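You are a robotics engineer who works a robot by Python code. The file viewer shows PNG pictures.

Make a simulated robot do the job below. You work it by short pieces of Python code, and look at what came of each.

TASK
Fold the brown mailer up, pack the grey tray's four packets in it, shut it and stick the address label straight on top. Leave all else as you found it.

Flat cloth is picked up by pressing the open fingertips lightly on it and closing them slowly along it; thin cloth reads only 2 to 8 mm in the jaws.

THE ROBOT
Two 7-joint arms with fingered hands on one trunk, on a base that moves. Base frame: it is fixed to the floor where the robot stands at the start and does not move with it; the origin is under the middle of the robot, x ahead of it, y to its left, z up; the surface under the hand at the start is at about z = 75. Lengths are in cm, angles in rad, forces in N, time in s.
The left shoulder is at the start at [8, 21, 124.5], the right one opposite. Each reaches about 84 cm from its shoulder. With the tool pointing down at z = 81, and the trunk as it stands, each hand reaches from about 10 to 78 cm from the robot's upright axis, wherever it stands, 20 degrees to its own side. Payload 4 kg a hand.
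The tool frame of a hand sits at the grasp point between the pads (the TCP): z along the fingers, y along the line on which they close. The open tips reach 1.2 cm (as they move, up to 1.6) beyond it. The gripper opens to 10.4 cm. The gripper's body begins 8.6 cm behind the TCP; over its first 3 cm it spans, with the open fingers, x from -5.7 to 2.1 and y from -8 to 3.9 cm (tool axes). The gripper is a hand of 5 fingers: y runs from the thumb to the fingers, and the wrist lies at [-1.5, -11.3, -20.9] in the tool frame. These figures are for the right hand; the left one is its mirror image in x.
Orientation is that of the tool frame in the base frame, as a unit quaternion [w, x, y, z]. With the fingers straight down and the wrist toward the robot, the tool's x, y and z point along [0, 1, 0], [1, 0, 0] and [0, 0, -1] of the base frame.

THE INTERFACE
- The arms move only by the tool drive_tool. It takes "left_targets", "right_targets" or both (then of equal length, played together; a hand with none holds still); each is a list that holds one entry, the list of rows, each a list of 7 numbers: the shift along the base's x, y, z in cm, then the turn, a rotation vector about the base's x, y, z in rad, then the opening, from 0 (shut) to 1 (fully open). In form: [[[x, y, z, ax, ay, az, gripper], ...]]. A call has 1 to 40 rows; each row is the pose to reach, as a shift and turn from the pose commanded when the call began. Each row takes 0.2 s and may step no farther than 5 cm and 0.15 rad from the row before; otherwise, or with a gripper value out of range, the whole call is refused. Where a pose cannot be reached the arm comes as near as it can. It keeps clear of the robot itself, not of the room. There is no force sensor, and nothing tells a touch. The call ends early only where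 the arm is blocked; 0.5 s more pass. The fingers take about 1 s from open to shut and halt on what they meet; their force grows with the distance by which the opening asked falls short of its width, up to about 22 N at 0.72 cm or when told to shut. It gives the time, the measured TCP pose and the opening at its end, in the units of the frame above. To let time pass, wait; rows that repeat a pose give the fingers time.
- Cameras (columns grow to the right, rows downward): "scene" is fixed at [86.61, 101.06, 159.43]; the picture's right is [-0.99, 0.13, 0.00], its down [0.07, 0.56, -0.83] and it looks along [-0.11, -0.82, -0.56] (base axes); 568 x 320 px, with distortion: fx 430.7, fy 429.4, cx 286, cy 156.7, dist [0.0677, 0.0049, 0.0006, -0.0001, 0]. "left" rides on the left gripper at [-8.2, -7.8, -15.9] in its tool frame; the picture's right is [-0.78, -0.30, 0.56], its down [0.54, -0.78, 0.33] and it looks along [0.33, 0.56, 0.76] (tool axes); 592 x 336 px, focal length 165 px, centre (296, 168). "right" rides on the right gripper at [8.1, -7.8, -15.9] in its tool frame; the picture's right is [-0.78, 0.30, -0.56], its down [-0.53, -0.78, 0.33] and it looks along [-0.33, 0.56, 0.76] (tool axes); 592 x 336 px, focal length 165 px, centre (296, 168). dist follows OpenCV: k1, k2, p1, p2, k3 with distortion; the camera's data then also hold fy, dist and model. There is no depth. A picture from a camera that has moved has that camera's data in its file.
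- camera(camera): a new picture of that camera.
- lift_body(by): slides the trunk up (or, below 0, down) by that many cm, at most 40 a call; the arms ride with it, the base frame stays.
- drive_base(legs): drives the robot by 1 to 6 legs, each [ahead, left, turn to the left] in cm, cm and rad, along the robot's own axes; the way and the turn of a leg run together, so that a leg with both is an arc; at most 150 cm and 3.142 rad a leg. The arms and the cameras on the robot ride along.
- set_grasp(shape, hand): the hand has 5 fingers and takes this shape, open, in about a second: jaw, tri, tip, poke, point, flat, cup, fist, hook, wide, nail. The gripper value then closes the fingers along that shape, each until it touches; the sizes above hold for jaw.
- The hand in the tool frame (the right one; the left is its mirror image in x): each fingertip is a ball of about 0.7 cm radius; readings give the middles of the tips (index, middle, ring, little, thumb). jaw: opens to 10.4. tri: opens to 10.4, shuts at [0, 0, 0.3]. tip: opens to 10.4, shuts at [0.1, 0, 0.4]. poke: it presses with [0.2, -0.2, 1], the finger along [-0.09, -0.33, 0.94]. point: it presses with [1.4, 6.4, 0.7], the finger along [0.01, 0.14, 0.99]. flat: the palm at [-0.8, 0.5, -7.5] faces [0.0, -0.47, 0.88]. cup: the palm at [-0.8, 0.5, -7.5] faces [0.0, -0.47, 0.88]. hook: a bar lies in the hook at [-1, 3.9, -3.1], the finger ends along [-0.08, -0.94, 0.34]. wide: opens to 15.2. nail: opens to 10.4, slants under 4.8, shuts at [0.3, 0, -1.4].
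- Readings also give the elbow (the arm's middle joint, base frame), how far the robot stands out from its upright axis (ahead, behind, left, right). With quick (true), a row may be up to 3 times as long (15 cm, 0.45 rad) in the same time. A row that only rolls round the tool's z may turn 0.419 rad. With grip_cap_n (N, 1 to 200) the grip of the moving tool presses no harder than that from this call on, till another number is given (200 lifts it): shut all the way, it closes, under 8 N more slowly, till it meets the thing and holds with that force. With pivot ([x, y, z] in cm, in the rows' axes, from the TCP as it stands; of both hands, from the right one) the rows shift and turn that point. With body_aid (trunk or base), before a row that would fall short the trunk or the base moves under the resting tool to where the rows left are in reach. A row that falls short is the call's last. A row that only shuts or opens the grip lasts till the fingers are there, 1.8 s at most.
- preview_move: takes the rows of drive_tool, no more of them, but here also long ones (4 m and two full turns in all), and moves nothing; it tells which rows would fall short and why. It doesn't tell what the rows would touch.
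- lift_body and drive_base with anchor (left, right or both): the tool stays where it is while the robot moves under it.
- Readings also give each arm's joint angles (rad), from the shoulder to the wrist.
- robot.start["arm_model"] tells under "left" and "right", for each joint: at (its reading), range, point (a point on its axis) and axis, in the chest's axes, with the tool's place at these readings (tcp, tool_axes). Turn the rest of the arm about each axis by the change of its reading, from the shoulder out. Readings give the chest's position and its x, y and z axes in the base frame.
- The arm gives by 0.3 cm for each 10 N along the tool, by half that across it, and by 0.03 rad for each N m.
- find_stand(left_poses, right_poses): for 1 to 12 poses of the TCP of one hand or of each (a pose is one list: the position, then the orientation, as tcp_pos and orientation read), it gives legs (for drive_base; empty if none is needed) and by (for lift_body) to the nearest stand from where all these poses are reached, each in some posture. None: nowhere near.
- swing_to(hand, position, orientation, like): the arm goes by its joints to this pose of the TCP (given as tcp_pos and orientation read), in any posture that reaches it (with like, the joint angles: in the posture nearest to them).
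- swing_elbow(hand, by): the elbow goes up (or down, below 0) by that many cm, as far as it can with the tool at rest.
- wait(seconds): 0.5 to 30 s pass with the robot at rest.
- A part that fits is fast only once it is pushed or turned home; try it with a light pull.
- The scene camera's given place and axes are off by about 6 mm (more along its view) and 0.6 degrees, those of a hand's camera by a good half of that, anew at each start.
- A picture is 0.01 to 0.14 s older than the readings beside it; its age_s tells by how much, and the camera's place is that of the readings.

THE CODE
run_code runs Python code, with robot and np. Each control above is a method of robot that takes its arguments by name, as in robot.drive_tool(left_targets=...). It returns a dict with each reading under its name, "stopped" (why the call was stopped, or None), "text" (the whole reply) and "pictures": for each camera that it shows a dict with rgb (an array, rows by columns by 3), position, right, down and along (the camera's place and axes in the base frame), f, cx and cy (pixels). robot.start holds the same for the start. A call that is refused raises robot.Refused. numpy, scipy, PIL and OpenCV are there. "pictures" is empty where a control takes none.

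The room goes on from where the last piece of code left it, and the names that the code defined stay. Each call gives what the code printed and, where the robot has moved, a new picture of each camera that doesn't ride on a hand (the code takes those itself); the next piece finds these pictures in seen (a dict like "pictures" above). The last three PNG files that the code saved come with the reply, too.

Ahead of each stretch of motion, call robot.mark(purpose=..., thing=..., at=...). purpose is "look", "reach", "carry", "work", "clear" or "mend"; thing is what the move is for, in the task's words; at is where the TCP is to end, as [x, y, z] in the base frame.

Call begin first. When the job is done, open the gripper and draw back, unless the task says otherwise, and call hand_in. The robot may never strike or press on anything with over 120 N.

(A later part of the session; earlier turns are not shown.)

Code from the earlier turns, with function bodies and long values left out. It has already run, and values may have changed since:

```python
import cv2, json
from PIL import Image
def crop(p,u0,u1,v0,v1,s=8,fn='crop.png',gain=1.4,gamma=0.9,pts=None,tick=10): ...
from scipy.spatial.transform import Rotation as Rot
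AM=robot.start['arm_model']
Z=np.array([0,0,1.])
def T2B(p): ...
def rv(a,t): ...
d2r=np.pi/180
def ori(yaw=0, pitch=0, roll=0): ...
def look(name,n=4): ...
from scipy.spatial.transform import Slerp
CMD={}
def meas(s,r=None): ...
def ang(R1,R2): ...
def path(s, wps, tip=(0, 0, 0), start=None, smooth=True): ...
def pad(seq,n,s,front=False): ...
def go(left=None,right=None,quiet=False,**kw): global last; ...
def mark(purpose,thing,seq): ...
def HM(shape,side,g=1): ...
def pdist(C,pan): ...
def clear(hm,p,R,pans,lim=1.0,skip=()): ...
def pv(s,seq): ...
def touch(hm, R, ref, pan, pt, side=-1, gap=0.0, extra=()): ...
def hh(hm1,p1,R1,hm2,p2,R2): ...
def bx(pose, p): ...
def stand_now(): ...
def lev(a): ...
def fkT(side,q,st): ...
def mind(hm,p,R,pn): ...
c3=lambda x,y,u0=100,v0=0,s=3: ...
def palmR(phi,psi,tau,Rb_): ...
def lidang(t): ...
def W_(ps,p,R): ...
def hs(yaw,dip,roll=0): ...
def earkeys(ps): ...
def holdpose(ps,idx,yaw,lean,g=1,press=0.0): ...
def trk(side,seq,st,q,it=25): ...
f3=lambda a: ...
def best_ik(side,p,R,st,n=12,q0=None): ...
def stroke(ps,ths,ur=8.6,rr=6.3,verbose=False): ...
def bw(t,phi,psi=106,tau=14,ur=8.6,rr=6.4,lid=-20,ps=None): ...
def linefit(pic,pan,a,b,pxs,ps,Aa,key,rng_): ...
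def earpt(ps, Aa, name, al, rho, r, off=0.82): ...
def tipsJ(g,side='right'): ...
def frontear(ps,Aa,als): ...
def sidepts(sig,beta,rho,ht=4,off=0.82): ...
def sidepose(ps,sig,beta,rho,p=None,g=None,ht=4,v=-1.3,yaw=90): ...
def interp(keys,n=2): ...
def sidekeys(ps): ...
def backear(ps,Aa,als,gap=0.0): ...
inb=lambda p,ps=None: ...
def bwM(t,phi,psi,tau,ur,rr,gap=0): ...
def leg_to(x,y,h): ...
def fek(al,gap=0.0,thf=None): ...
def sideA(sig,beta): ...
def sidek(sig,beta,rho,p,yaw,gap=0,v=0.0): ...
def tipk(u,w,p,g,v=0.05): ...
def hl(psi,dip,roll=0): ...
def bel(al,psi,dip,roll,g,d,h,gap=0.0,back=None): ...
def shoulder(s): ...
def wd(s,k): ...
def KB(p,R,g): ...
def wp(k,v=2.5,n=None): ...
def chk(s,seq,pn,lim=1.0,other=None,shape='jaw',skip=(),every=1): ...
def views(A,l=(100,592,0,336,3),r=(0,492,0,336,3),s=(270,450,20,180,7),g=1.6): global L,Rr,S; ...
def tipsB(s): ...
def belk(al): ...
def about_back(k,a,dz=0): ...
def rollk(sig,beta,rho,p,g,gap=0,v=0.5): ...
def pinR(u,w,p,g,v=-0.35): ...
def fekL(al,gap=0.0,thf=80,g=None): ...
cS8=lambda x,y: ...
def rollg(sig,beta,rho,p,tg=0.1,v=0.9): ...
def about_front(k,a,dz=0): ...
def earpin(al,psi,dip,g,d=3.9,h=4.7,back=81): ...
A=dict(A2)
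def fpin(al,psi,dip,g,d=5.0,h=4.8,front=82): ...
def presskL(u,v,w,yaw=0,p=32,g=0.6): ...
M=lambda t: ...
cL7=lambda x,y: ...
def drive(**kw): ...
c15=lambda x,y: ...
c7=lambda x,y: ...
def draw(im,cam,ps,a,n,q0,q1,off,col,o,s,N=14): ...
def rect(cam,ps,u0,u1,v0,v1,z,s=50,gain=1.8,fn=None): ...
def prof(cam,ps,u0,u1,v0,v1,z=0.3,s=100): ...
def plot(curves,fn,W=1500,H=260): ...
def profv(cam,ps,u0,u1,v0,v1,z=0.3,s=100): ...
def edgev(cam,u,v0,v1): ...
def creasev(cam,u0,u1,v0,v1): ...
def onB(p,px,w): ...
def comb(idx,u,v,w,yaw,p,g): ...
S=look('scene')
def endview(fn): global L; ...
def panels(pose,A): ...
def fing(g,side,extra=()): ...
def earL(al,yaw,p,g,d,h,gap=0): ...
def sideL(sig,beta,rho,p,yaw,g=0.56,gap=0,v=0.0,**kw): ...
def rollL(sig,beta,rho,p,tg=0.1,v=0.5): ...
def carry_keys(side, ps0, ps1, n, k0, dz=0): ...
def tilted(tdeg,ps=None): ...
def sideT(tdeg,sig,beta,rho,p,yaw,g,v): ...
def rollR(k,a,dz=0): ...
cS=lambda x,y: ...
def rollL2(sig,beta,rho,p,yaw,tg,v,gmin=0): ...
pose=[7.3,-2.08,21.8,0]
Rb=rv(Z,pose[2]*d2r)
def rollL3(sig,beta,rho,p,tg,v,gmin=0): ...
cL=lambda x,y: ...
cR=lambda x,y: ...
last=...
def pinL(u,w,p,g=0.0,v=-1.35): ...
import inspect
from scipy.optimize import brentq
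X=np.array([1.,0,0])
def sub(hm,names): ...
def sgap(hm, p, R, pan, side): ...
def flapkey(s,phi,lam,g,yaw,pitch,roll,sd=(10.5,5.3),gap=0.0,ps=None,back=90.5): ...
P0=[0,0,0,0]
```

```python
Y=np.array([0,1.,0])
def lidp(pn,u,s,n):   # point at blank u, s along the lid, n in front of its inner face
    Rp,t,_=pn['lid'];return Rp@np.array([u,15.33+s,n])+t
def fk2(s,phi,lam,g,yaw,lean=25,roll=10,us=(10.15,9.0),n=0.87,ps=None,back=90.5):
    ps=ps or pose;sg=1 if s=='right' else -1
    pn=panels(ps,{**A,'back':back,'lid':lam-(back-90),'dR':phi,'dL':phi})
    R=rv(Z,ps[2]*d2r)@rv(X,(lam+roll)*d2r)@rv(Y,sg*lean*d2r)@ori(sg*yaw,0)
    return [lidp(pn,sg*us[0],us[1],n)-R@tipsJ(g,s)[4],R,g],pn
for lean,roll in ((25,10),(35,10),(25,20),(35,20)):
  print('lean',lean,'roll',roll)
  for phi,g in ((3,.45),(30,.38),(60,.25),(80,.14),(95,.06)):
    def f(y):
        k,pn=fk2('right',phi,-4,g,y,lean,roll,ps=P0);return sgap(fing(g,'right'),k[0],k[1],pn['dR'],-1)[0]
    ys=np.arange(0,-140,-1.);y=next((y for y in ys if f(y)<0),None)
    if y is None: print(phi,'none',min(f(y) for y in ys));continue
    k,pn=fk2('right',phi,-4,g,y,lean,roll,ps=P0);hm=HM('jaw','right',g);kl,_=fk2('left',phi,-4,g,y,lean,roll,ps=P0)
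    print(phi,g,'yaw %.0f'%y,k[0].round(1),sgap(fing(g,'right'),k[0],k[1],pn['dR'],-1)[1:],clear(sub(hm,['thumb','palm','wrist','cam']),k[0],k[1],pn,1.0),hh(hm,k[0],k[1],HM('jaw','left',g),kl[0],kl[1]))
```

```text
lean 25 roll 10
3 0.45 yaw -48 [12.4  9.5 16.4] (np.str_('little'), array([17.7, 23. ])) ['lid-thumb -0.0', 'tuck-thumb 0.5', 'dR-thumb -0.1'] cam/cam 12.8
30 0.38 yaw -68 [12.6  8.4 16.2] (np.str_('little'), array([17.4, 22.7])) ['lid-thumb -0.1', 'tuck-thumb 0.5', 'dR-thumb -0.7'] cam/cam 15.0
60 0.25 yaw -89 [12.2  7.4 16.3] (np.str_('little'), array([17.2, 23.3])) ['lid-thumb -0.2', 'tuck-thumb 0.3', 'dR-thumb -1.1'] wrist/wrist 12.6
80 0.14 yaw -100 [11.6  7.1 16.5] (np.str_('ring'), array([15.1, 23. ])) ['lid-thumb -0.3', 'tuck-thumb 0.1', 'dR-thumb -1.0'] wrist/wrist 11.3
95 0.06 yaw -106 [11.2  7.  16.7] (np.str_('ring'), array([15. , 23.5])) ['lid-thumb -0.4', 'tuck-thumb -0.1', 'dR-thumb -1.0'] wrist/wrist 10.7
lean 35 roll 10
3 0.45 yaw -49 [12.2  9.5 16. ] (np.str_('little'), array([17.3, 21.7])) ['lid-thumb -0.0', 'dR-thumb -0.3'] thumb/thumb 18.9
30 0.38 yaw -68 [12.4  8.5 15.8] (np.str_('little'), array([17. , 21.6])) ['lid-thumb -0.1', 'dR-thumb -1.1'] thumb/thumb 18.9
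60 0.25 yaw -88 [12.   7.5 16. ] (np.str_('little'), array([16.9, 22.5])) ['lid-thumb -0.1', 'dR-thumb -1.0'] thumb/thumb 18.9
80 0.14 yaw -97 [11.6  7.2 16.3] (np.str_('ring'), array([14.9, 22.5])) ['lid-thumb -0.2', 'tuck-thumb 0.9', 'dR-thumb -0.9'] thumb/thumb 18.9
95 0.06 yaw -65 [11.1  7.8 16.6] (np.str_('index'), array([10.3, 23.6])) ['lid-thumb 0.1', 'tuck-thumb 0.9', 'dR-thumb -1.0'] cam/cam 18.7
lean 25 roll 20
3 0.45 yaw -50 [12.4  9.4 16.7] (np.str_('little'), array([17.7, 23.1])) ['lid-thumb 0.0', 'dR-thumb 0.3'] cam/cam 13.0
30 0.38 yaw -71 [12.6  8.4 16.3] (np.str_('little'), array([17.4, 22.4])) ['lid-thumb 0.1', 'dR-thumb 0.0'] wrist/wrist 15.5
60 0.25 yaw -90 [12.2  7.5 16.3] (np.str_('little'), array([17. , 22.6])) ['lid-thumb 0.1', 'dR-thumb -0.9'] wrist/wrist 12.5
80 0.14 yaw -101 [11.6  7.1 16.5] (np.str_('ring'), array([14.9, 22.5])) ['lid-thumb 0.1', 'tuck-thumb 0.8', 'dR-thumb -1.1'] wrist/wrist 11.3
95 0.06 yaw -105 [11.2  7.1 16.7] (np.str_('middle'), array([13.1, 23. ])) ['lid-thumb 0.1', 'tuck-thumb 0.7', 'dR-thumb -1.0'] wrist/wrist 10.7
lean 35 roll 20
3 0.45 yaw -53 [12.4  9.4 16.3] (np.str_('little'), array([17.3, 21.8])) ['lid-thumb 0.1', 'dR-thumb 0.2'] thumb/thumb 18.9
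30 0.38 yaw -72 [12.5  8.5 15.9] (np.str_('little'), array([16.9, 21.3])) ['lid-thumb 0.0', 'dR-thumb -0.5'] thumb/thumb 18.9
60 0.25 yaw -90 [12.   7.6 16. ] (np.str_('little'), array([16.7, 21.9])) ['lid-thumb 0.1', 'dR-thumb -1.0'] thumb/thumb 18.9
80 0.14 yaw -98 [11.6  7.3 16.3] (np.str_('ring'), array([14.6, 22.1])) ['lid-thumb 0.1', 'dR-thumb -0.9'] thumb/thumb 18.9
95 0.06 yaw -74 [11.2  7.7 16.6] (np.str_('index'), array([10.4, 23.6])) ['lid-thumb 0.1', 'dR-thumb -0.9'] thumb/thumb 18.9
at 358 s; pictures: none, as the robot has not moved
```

```python
def stand_for(ps,D,tr,left=0):
    a=ps[2]*d2r;return [ps[0]+D*np.sin(a)-left*np.cos(a),ps[1]-D*np.cos(a)-left*np.sin(a),a,tr]
def lerpk(k0,k1,n):
    sl=Slerp([0,1],Rot.from_matrix([k0[1],k1[1]]))
    return [[k0[0]+(k1[0]-k0[0])*t,sl(t).as_matrix(),k0[2]+(k1[2]-k0[2])*t] for t in np.arange(1,n+1)/n]
def chainK(ks,n=6):
    o=[]
    for a,b in zip(ks,ks[1:]): o+=lerpk(a,b,n)
    return o
PS=[-6,2.5,-13.3,0]
qL=np.array(last['left_joint angles']);qR=np.array(last['right_joint angles'])
print(stand_now(),trk('left',[CMD['left']],stand_now(),qL)[:3],trk('right',[CMD['right']],stand_now(),qR)[:3])
Rp=rv(Z,PS[2]*d2r)
def KP(p,R,g=0.5): return [bx(PS,p),Rp@R,g]
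for D in (50,54,57):
  for tr in (-13,-5,3):
    st=stand_for(PS,D,tr);out=[]
    for s,q in (('left',qL),('right',qR)):
        sg=1 if s=='right' else -1
        k0=KP((sg*11.8,-0.8,2.8),ori(sg*90,-13));k1=KP((sg*12,-1,13),ori(sg*80,-10));k2=KP((sg*16,-2,24),ori(0,0))
        fl=[fk2(s,3,-4,.4,-48,20,15,ps=PS)[0],fk2(s,95,-4,.1,-102,20,15,ps=PS)[0],fk2(s,95,55,.1,-102,20,15,ps=PS)[0]]
        a=trk(s,chainK([k0,k0,k1,k2,fl[0]],5),st,q);b=trk(s,chainK(fl,6),st,a[3])
        out.append((s,a[:3],b[:3],b[3].round(1).tolist()))
    print(D,tr,out)
```

```text
[np.float64(25.46401311034768), np.float64(-56.03622075333098), 0.343, -12.349999999999994] (np.float64(0.0), np.float64(0.71), 42) (np.float64(0.0), np.float64(0.51), 30)
50 -13 [('left', (np.float64(59.1), np.float64(0.0), 29), (np.float64(72.0), np.float64(0.0), 13), [0.0, -0.0, -0.6, 2.0, -0.8, -1.2, 2.5]), ('right', (np.float64(0.0), np.float64(0.47), 26), (np.float64(0.0), np.float64(0.01), 21), [-0.0, -0.0, -0.5, 2.0, -0.8, -1.2, 2.5])]
50 -5 [('left', (np.float64(50.4), np.float64(0.0), 19), (np.float64(17.6), np.float64(0.0), 38), [-1.8, 1.0, 2.2, 1.8, -0.4, -0.1, 1.2]), ('right', (np.float64(0.0), np.float64(0.56), 30), (np.float64(0.0), np.float64(0.13), 27), [0.3, -0.2, -0.8, 1.8, -1.0, -0.9, 2.6])]
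50 3 [('left', (np.float64(40.0), np.float64(0.0), 27), (np.float64(0.0), np.float64(0.13), 41), [-1.7, 0.9, 2.3, 1.6, -0.7, 0.0, 1.6]), ('right', (np.float64(0.0), np.float64(0.54), 35), (np.float64(0.0), np.float64(0.13), 32), [0.6, -0.3, -0.9, 1.6, -1.3, -0.7, 2.9])]
54 -13 [('left', (np.float64(62.5), np.float64(0.0), 29), (np.float64(75.1), np.float64(0.0), 15), [-0.1, 0.1, -0.4, 1.9, -0.8, -1.2, 2.5]), ('right', (np.float64(0.0), np.float64(0.5), 28), (np.float64(0.0), np.float64(0.11), 24), [-0.2, 0.1, -0.4, 1.9, -0.8, -1.2, 2.4])]
54 -5 [('left', (np.float64(50.7), np.float64(0.0), 21), (np.float64(40.9), np.float64(0.0), 38), [-1.6, 0.9, 2.0, 1.7, -0.8, -0.2, 1.5]), ('right', (np.float64(0.0), np.float64(0.64), 31), (np.float64(0.0), np.float64(0.22), 29), [-0.1, -0.0, -0.4, 1.7, -0.9, -1.0, 2.7])]
54 3 [('left', (np.float64(44.5), np.float64(0.0), 28), (np.float64(0.0), np.float64(0.23), 41), [-1.6, 0.8, 2.1, 1.5, -1.0, 0.0, 1.8]), ('right', (np.float64(0.0), np.float64(0.59), 36), (np.float64(0.0), np.float64(0.06), 34), [-0.2, -0.0, -0.3, 1.5, -1.1, -0.8, 2.9])]
57 -13 [('left', (np.float64(63.0), np.float64(0.0), 29), (np.float64(77.3), np.float64(0.0), 16), [-0.2, 0.2, -0.3, 1.8, -0.7, -1.2, 2.4]), ('right', (np.float64(0.0), np.float64(0.53), 29), (np.float64(0.0), np.float64(0.18), 26), [-0.2, 0.2, -0.3, 1.8, -0.7, -1.2, 2.4])]
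57 -5 [('left', (np.float64(51.0), np.float64(0.0), 23), (np.float64(49.5), np.float64(0.0), 39), [-1.5, 0.8, 1.9, 1.6, -0.9, -0.3, 1.8]), ('right', (np.float64(0.0), np.float64(0.65), 33), (np.float64(0.0), np.float64(0.3), 30), [-0.2, 0.1, -0.2, 1.6, -0.9, -1.0, 2.6])]
57 3 [('left', (np.float64(46.3), np.float64(0.0), 30), (np.float64(2.2), np.float64(0.0), 42), [-1.4, 0.9, 2.1, 1.4, -1.2, 0.0, 2.0]), ('right', (np.float64(0.0), np.float64(0.52), 38), (np.float64(0.0), np.float64(0.1), 35), [-0.6, 0.1, 0.1, 1.4, -1.0, -0.8, 2.9])]
at 358 s; pictures: none, as the robot has not moved
```

```python
for s in ('left','right'): print(s,ang(CMD[s][1],meas(s)[1])/d2r,(Rb.T@Rot.from_matrix(meas(s)[1]@CMD[s][1].T).as_rotvec()/d2r).round(2))
HOLD={s:[*meas(s),0.0] for s in ('left','right')}
sq={s:path(s,[wp([HOLD[s][0]+Z*2.0,CMD[s][1],0.0],0.8,3)]) for s in HOLD}
n=max(len(q) for q in sq.values());sq={s:pad(q,n,s) for s,q in sq.items()}
print(pv('left',sq['left']),pv('right',sq['right']))
robot.mark(purpose='carry',thing='brown mailer',at=[float(v) for v in T2B(bx(PS,(11.8,-0.4,2.2))).round(1)])
go(sq['left'],sq['right'])
for s in ('left','right'): print(s,inb(meas(s)[0]).round(2),inb(CMD[s][0]).round(2));print(tipsB(s))
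pose[3]=2.0
views(A)
```

```text
left 0.4421813868914472 [ 0.07 -0.36  0.25]
right 0.5480538892695872 [ 0.25  0.17 -0.46]
every row is in reach every row is in reach
stopped: None t 358.8
left [-3.03 -7.52  5.39] y [ 0.91  0.37 -0.17] z [-0.16 -0.07 -0.99] w 1.14 q [ 0.39  1.72 -2.2   1.1  -0.6   0.89  1.88] elb [-18. -35.  42.]
right [18.52  2.13  4.41] y [-0.82 -0.49 -0.28] z [ 0.26  0.11 -0.96] w 0.79 q [ 0.29  1.15 -1.    0.85  1.24 -1.63 -1.33] elb [ 43. -14.  23.]
left err [ 0.18  0.02 -0.13] 0.007 tips [[-0.49, 1.17, 0.31], [0.97, 1.11, 0.3], [2.7, 1.22, -0.03], [4.16, 1.33, -1.26], [0.03, -0.92, 0.18]]
right err [0.07 0.17 0.19] 0.007 tips [[0.48, 1.07, 0.32], [-1.18, 0.97, 0.22], [-2.82, 0.67, -0.2], [-4.24, 0.75, -1.23], [-0.01, -0.85, 0.21]]
left [-11.61  -1.22   5.39] [-11.78  -1.17   5.52]
[[-10.51  -1.71   4.89]
 [-10.57  -0.25   4.9 ]
 [-10.41   1.48   5.2 ]
 [-10.1    2.95   6.39]
 [-12.55  -1.19   5.37]]
right [11.98 -0.26  4.41] [11.85 -0.39  4.22]
[[11.12 -0.89  3.82]
 [10.95  0.76  3.88]
 [10.87  2.43  4.3 ]
 [10.29  3.81  5.21]
 [12.84 -0.12  4.45]]
at 359 s; pictures: scene, a.png, b.png, c.png
```

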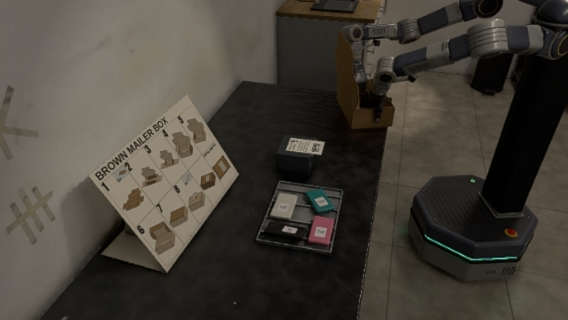

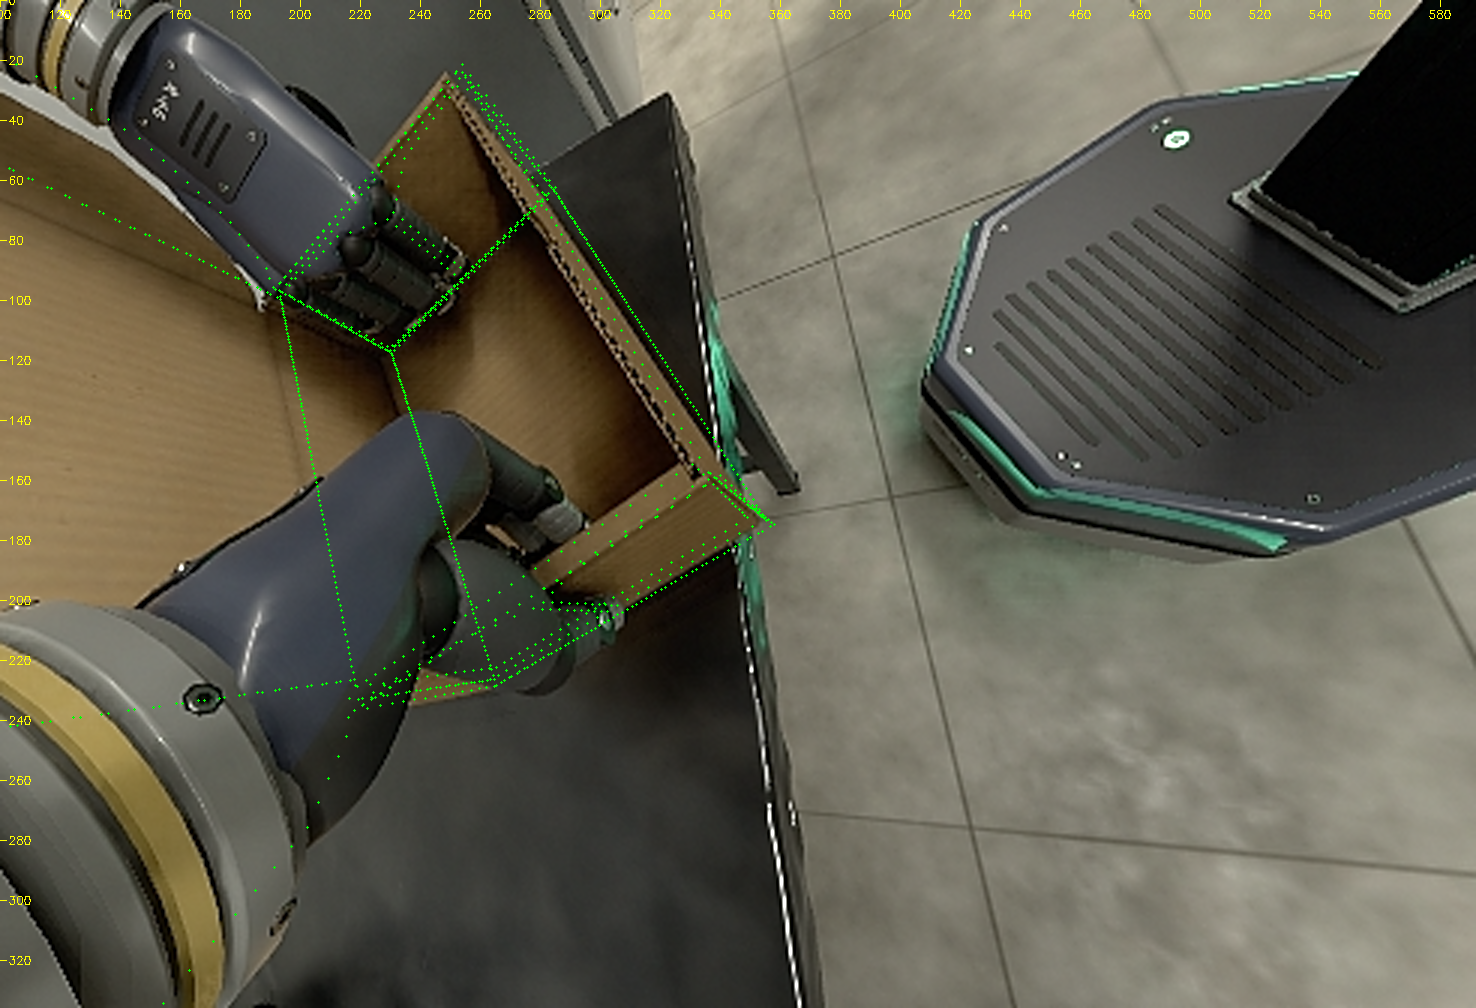

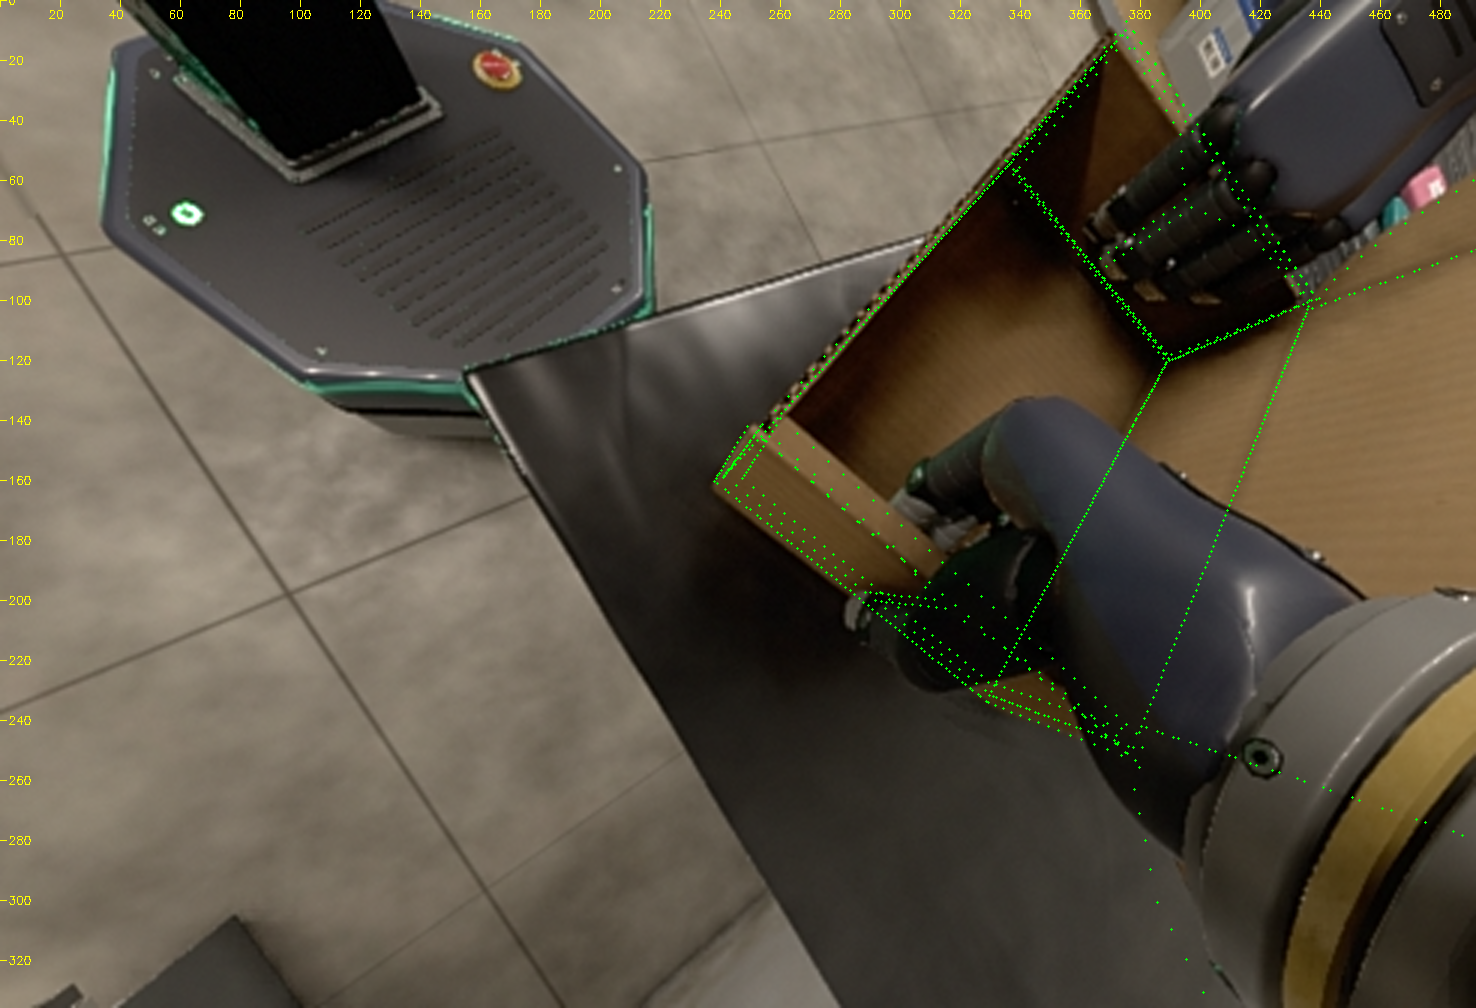

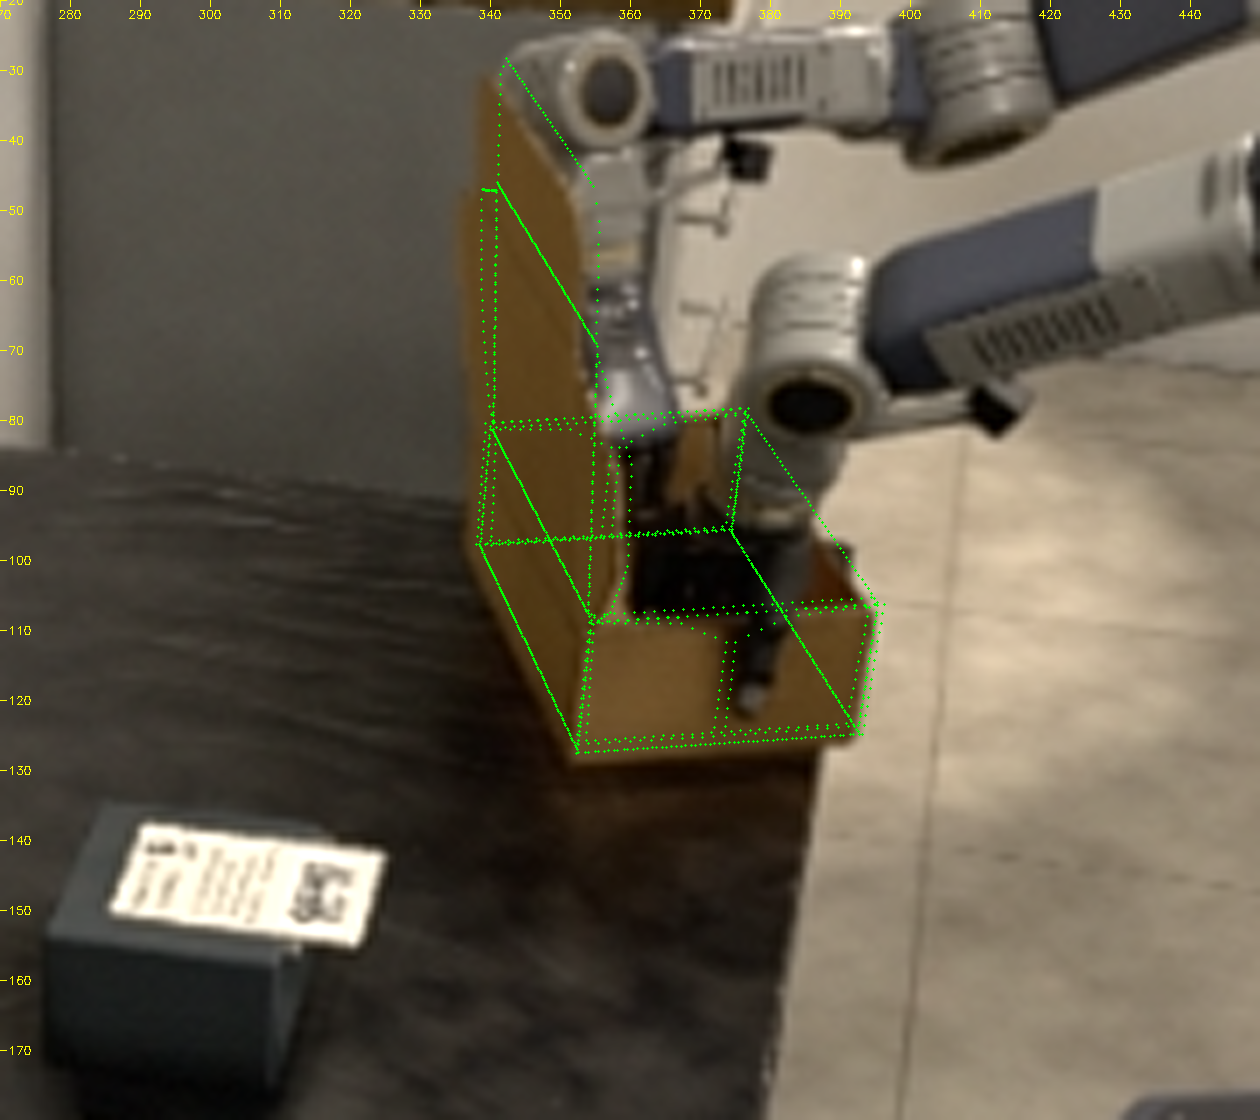

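```python
st0=stand_now();leg=leg_to(-22,-52,-0.27);print(leg)
rel={s:(CMD[s][0]-meas(s)[0],meas(s)[1].T@CMD[s][1]) for s in CMD}
last=robot.drive_base(legs=[leg]);print(last['stopped'],last['clock'])
st1=stand_now();print(np.round(st1,3))
dR_=rv(Z,st1[2]-st0[2])
c=dR_@np.array([pose[0]-st0[0],pose[1]-st0[1],0])+[st1[0],st1[1],0]
pose=[float(c[0]),float(c[1]),pose[2]+(st1[2]-st0[2])/d2r,2.0];Rb=rv(Z,pose[2]*d2r);print(pose)
for s in CMD:
    p,R=meas(s);CMD[s]=[p+dR_@rel[s][0],R@rel[s][1],0.0];print(s,inb(p).round(2));print(tipsB(s))
views(A,s=(250,430,20,180,7))
```

```text
[5.9, 48.0, -0.613]
None 362.0
[-22.25  -52.191  -0.27  -12.76 ]
[-6.064382587109428, 2.3915681396662194, -13.322312841519459, 2.0]
left [-11.86  -1.07   5.42]
[[-10.76  -1.56   4.92]
 [-10.83  -0.1    4.93]
 [-10.67   1.63   5.23]
 [-10.36   3.1    6.41]
 [-12.8   -1.05   5.4 ]]
right [11.76 -0.07  4.41]
[[10.91 -0.71  3.82]
 [10.72  0.98  3.87]
 [10.65  2.61  4.3 ]
 [10.06  4.    5.21]
 [12.62  0.07  4.45]]
at 362 s; pictures: scene, a.png, b.png, c.png
```

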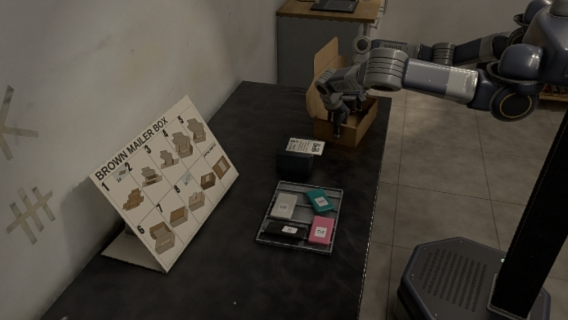

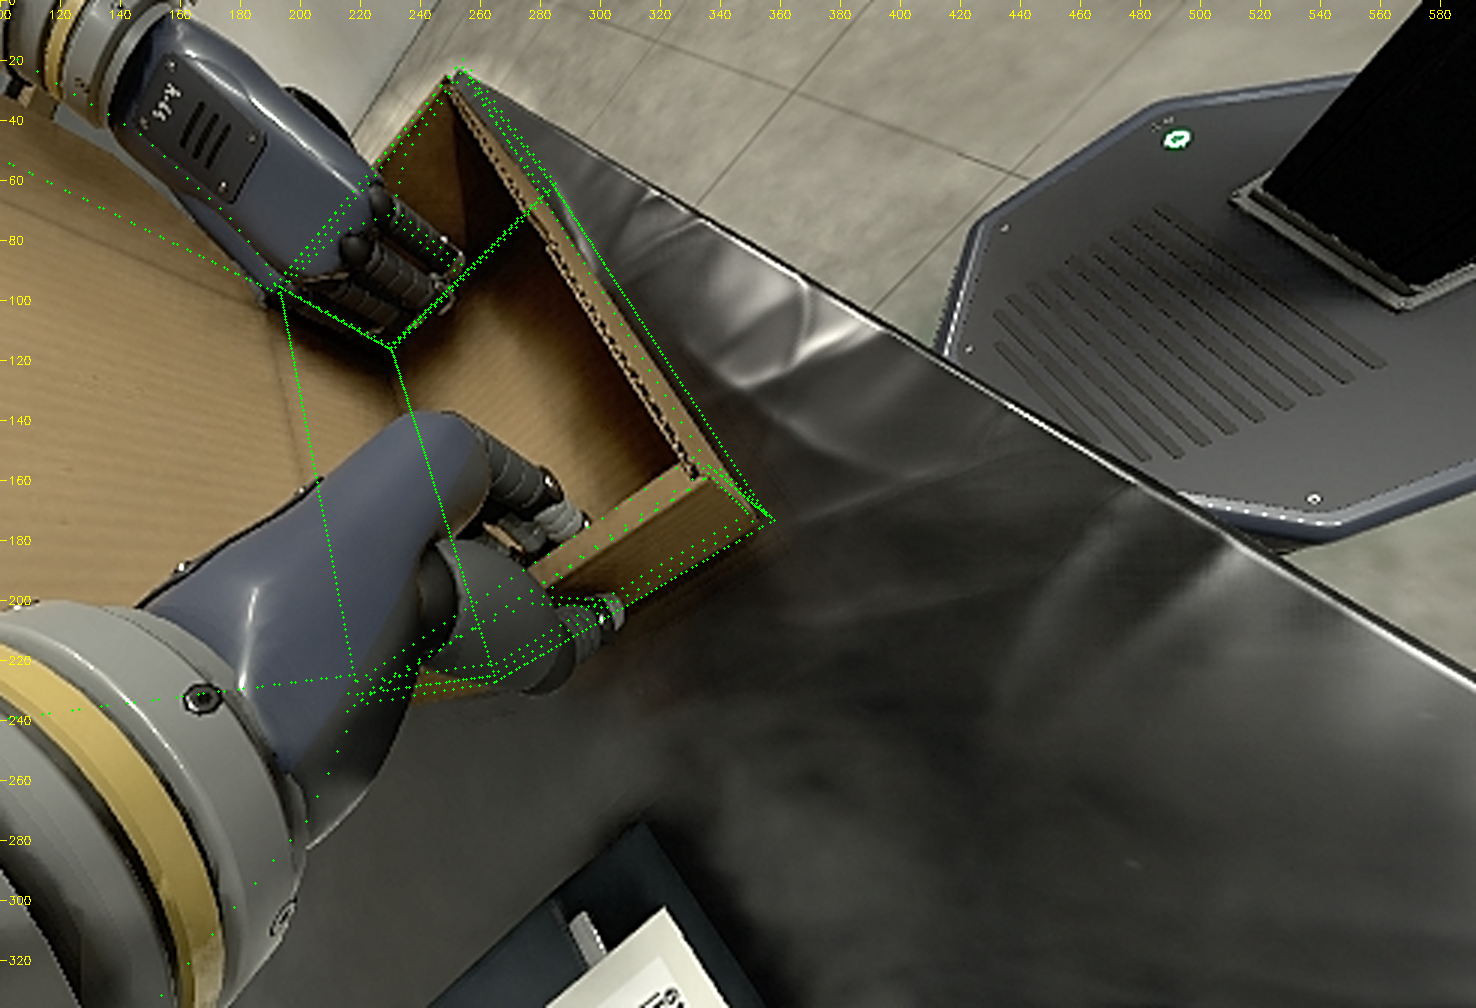

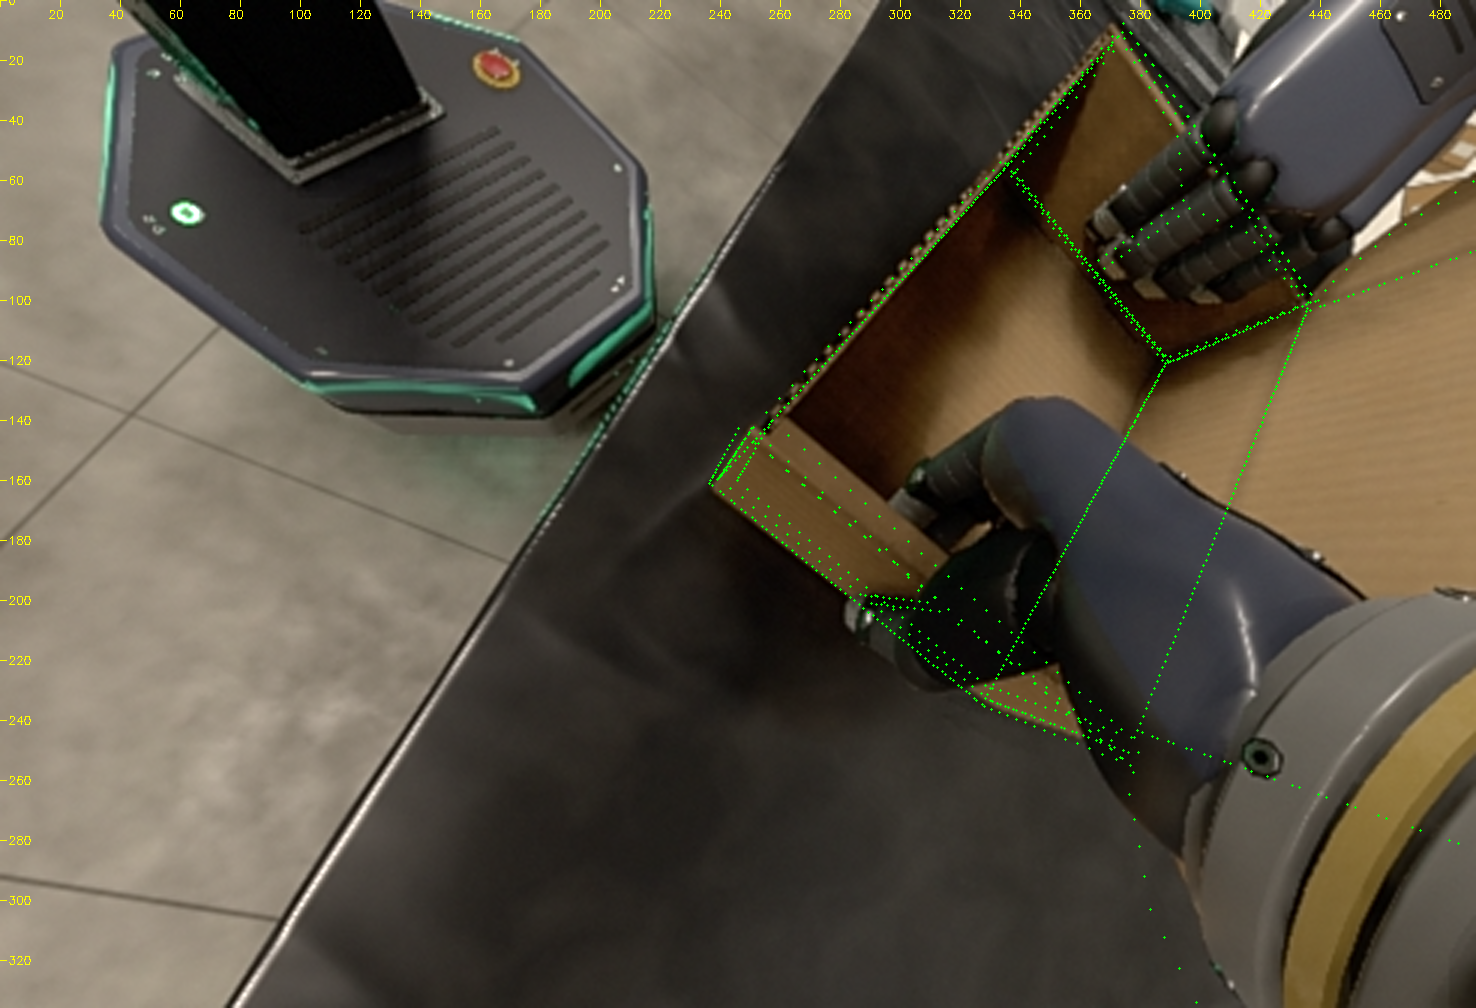

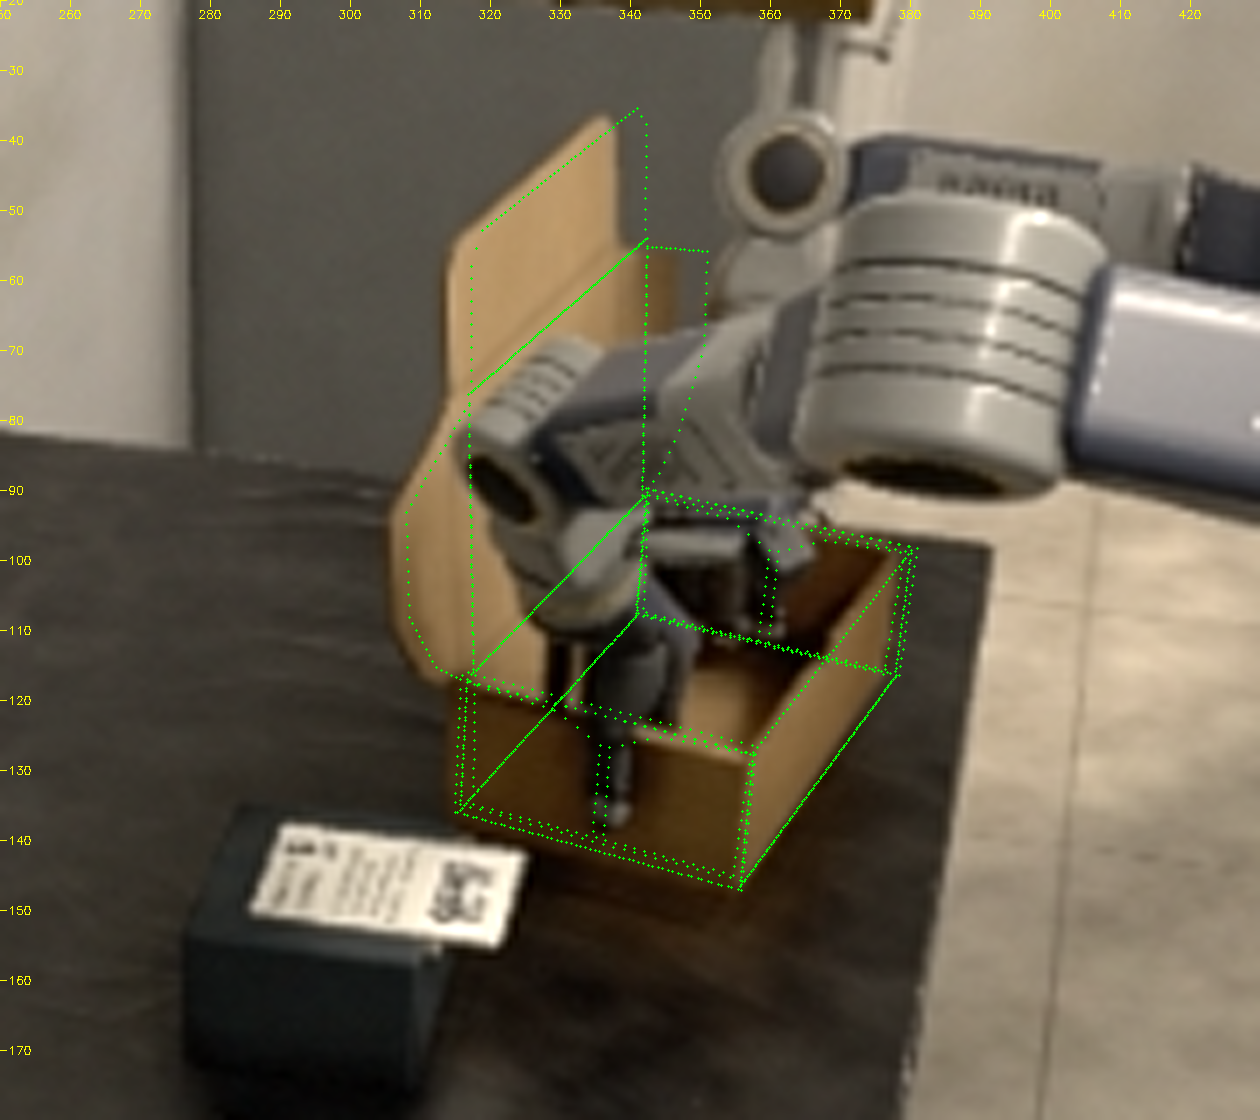

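```python
pose[3]=0
kl=[CMD['left'][0]*[1,1,0]+Z*3.35,CMD['left'][1],0.0];kr=[CMD['right'][0]*[1,1,0]+Z*2.1,CMD['right'][1],0.0]
sl=path('left',[wp(kl,0.8,3)]);sr=path('right',[wp(kr,0.8,3)]);n=max(len(sl),len(sr))
go(pad(sl,n,'left'),pad(sr,n,'right'),quiet=True)
for s in ('left','right'): print(s,inb(meas(s)[0]).round(2),inb(CMD[s][0]).round(2));print(tipsB(s))
L0=look('left');R0p=look('right')
p,R=meas('right');tt=p+R@np.array(last['right_fingertips'][4])
R2=Rb@rv(Y,-8*d2r)@Rb.T@CMD['right'][1];print((Rb.T@R2).round(2))
g=0.2;k=[tt+Rb@[0.1,0,0.15]-R2@tipsJ(g,'right')[4],R2,g]
sr=path('right',[wp(k,0.5,4)]);print(inb(k[0]),pv('right',sr))
mark('work','brown mailer: check that the right tabs hold',sr)
go(None,sr)
print(tipsB('right'))
views(A,l=(170,330,0,150,7),r=(200,460,0,260,4),s=(290,400,60,160,10),g=2.0)
```

```text
left [-11.75  -1.07   3.52] [-12.04  -1.02   3.35]
[[-10.73  -1.7    3.13]
 [-10.58   0.1    3.02]
 [-10.56   1.63   3.35]
 [-10.26   3.1    4.54]
 [-12.63  -1.19   3.56]]
right [11.95 -0.24  2.26] [11.63 -0.2   2.1 ]
[[11.1  -0.88  1.68]
 [10.92  0.81  1.72]
 [10.84  2.44  2.16]
 [10.26  3.83  3.07]
 [12.82 -0.09  2.29]]
[[ 0.15 -0.9   0.41]
 [-0.99 -0.16  0.  ]
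 [ 0.06 -0.41 -0.91]]
[11.14915671 -0.39280208  1.9438269 ] every row is in reach
stopped: None t 364.3
left [-17.89   4.07   3.53] y [ 0.96 -0.22 -0.17] z [-0.17  0.04 -0.99] w 1.16 q [ 0.38  1.68 -2.21  1.07 -0.62  0.87  1.87] elb [-45. -10.  41.]
right [ 5.22 -0.57  2.11] y [-0.92  0.06 -0.4 ] z [ 0.39 -0.09 -0.92] w 2.46 q [ 0.23  1.14 -1.05  0.82  1.15 -1.6  -1.28] elb [ 15. -27.  23.]
left err [ 0.12 -0.1   0.18] 0.007 tips [[-0.63, 1.07, 0.21], [1.17, 1.25, 0.3], [2.7, 1.22, -0.03], [4.16, 1.33, -1.26], [-0.11, -0.87, 0.11]]
right err [ 0.53 -0.01  0.17] 0.019 tips [[0.53, 1.83, 0.3], [-1.19, 1.76, 0.27], [-2.81, 1.68, 0.0], [-4.28, 1.98, -1.2], [-0.01, -2.11, 0.34]]
[[10.2  -1.08  1.14]
 [10.02  0.63  1.09]
 [ 9.76  2.24  1.28]
 [ 8.8   3.65  2.17]
 [13.71  0.04  2.64]]
at 364 s; pictures: scene, a.png, b.png, c.png
```

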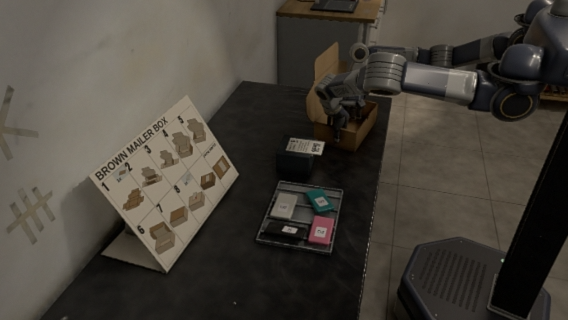

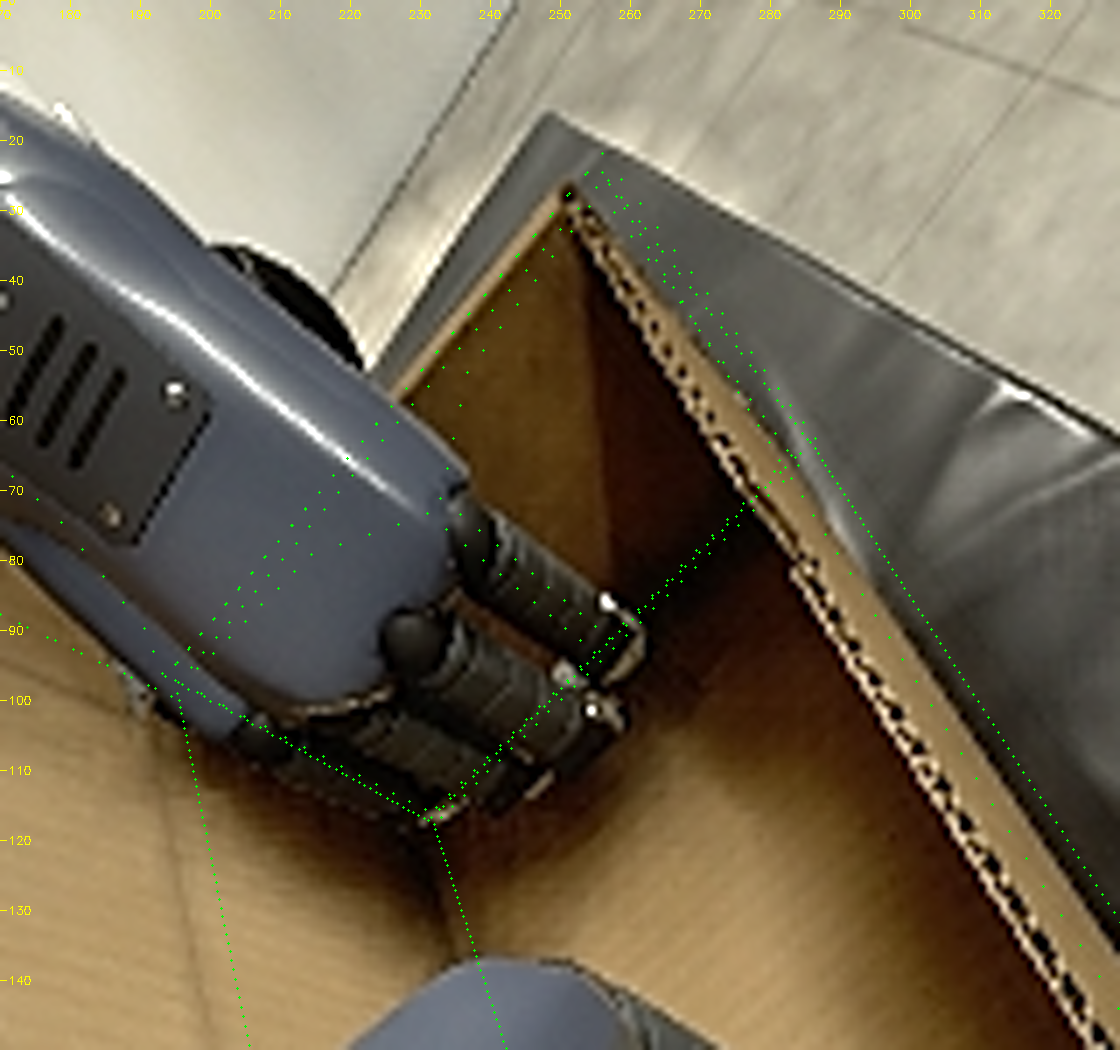

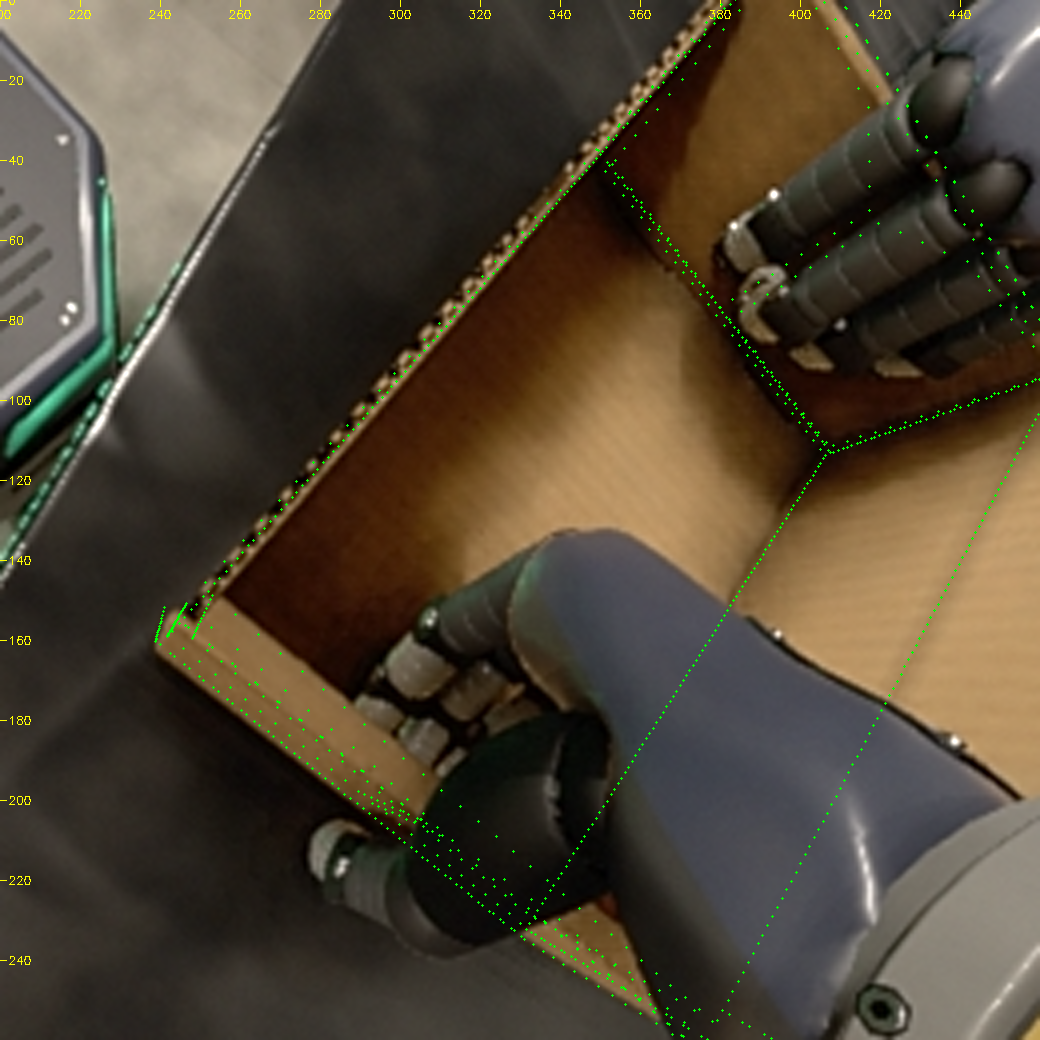

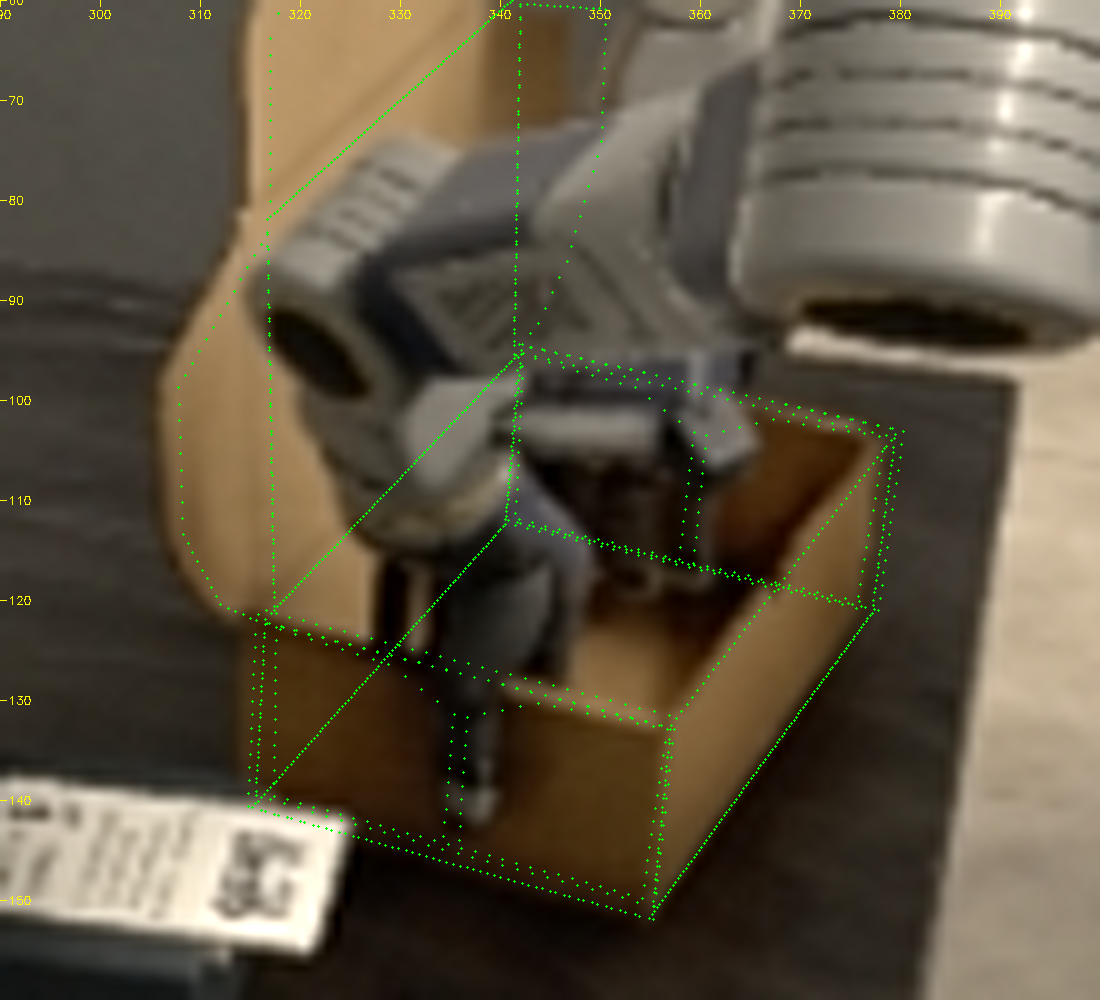

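```python
L=look('left',12)
pts=[T2B(bx(pose,(u,v,0.3))) for u in (11.25,10.45) for v in (-7,-5,-3)]
crop(L,230,300,50,130,12,'a.png',gain=7,gamma=0.8,pts=pts)
crop(L0,230,300,50,130,12,'b.png',gain=7,gamma=0.8,pts=pts)
```

```text
at 364 s; pictures: a.png, b.png
```

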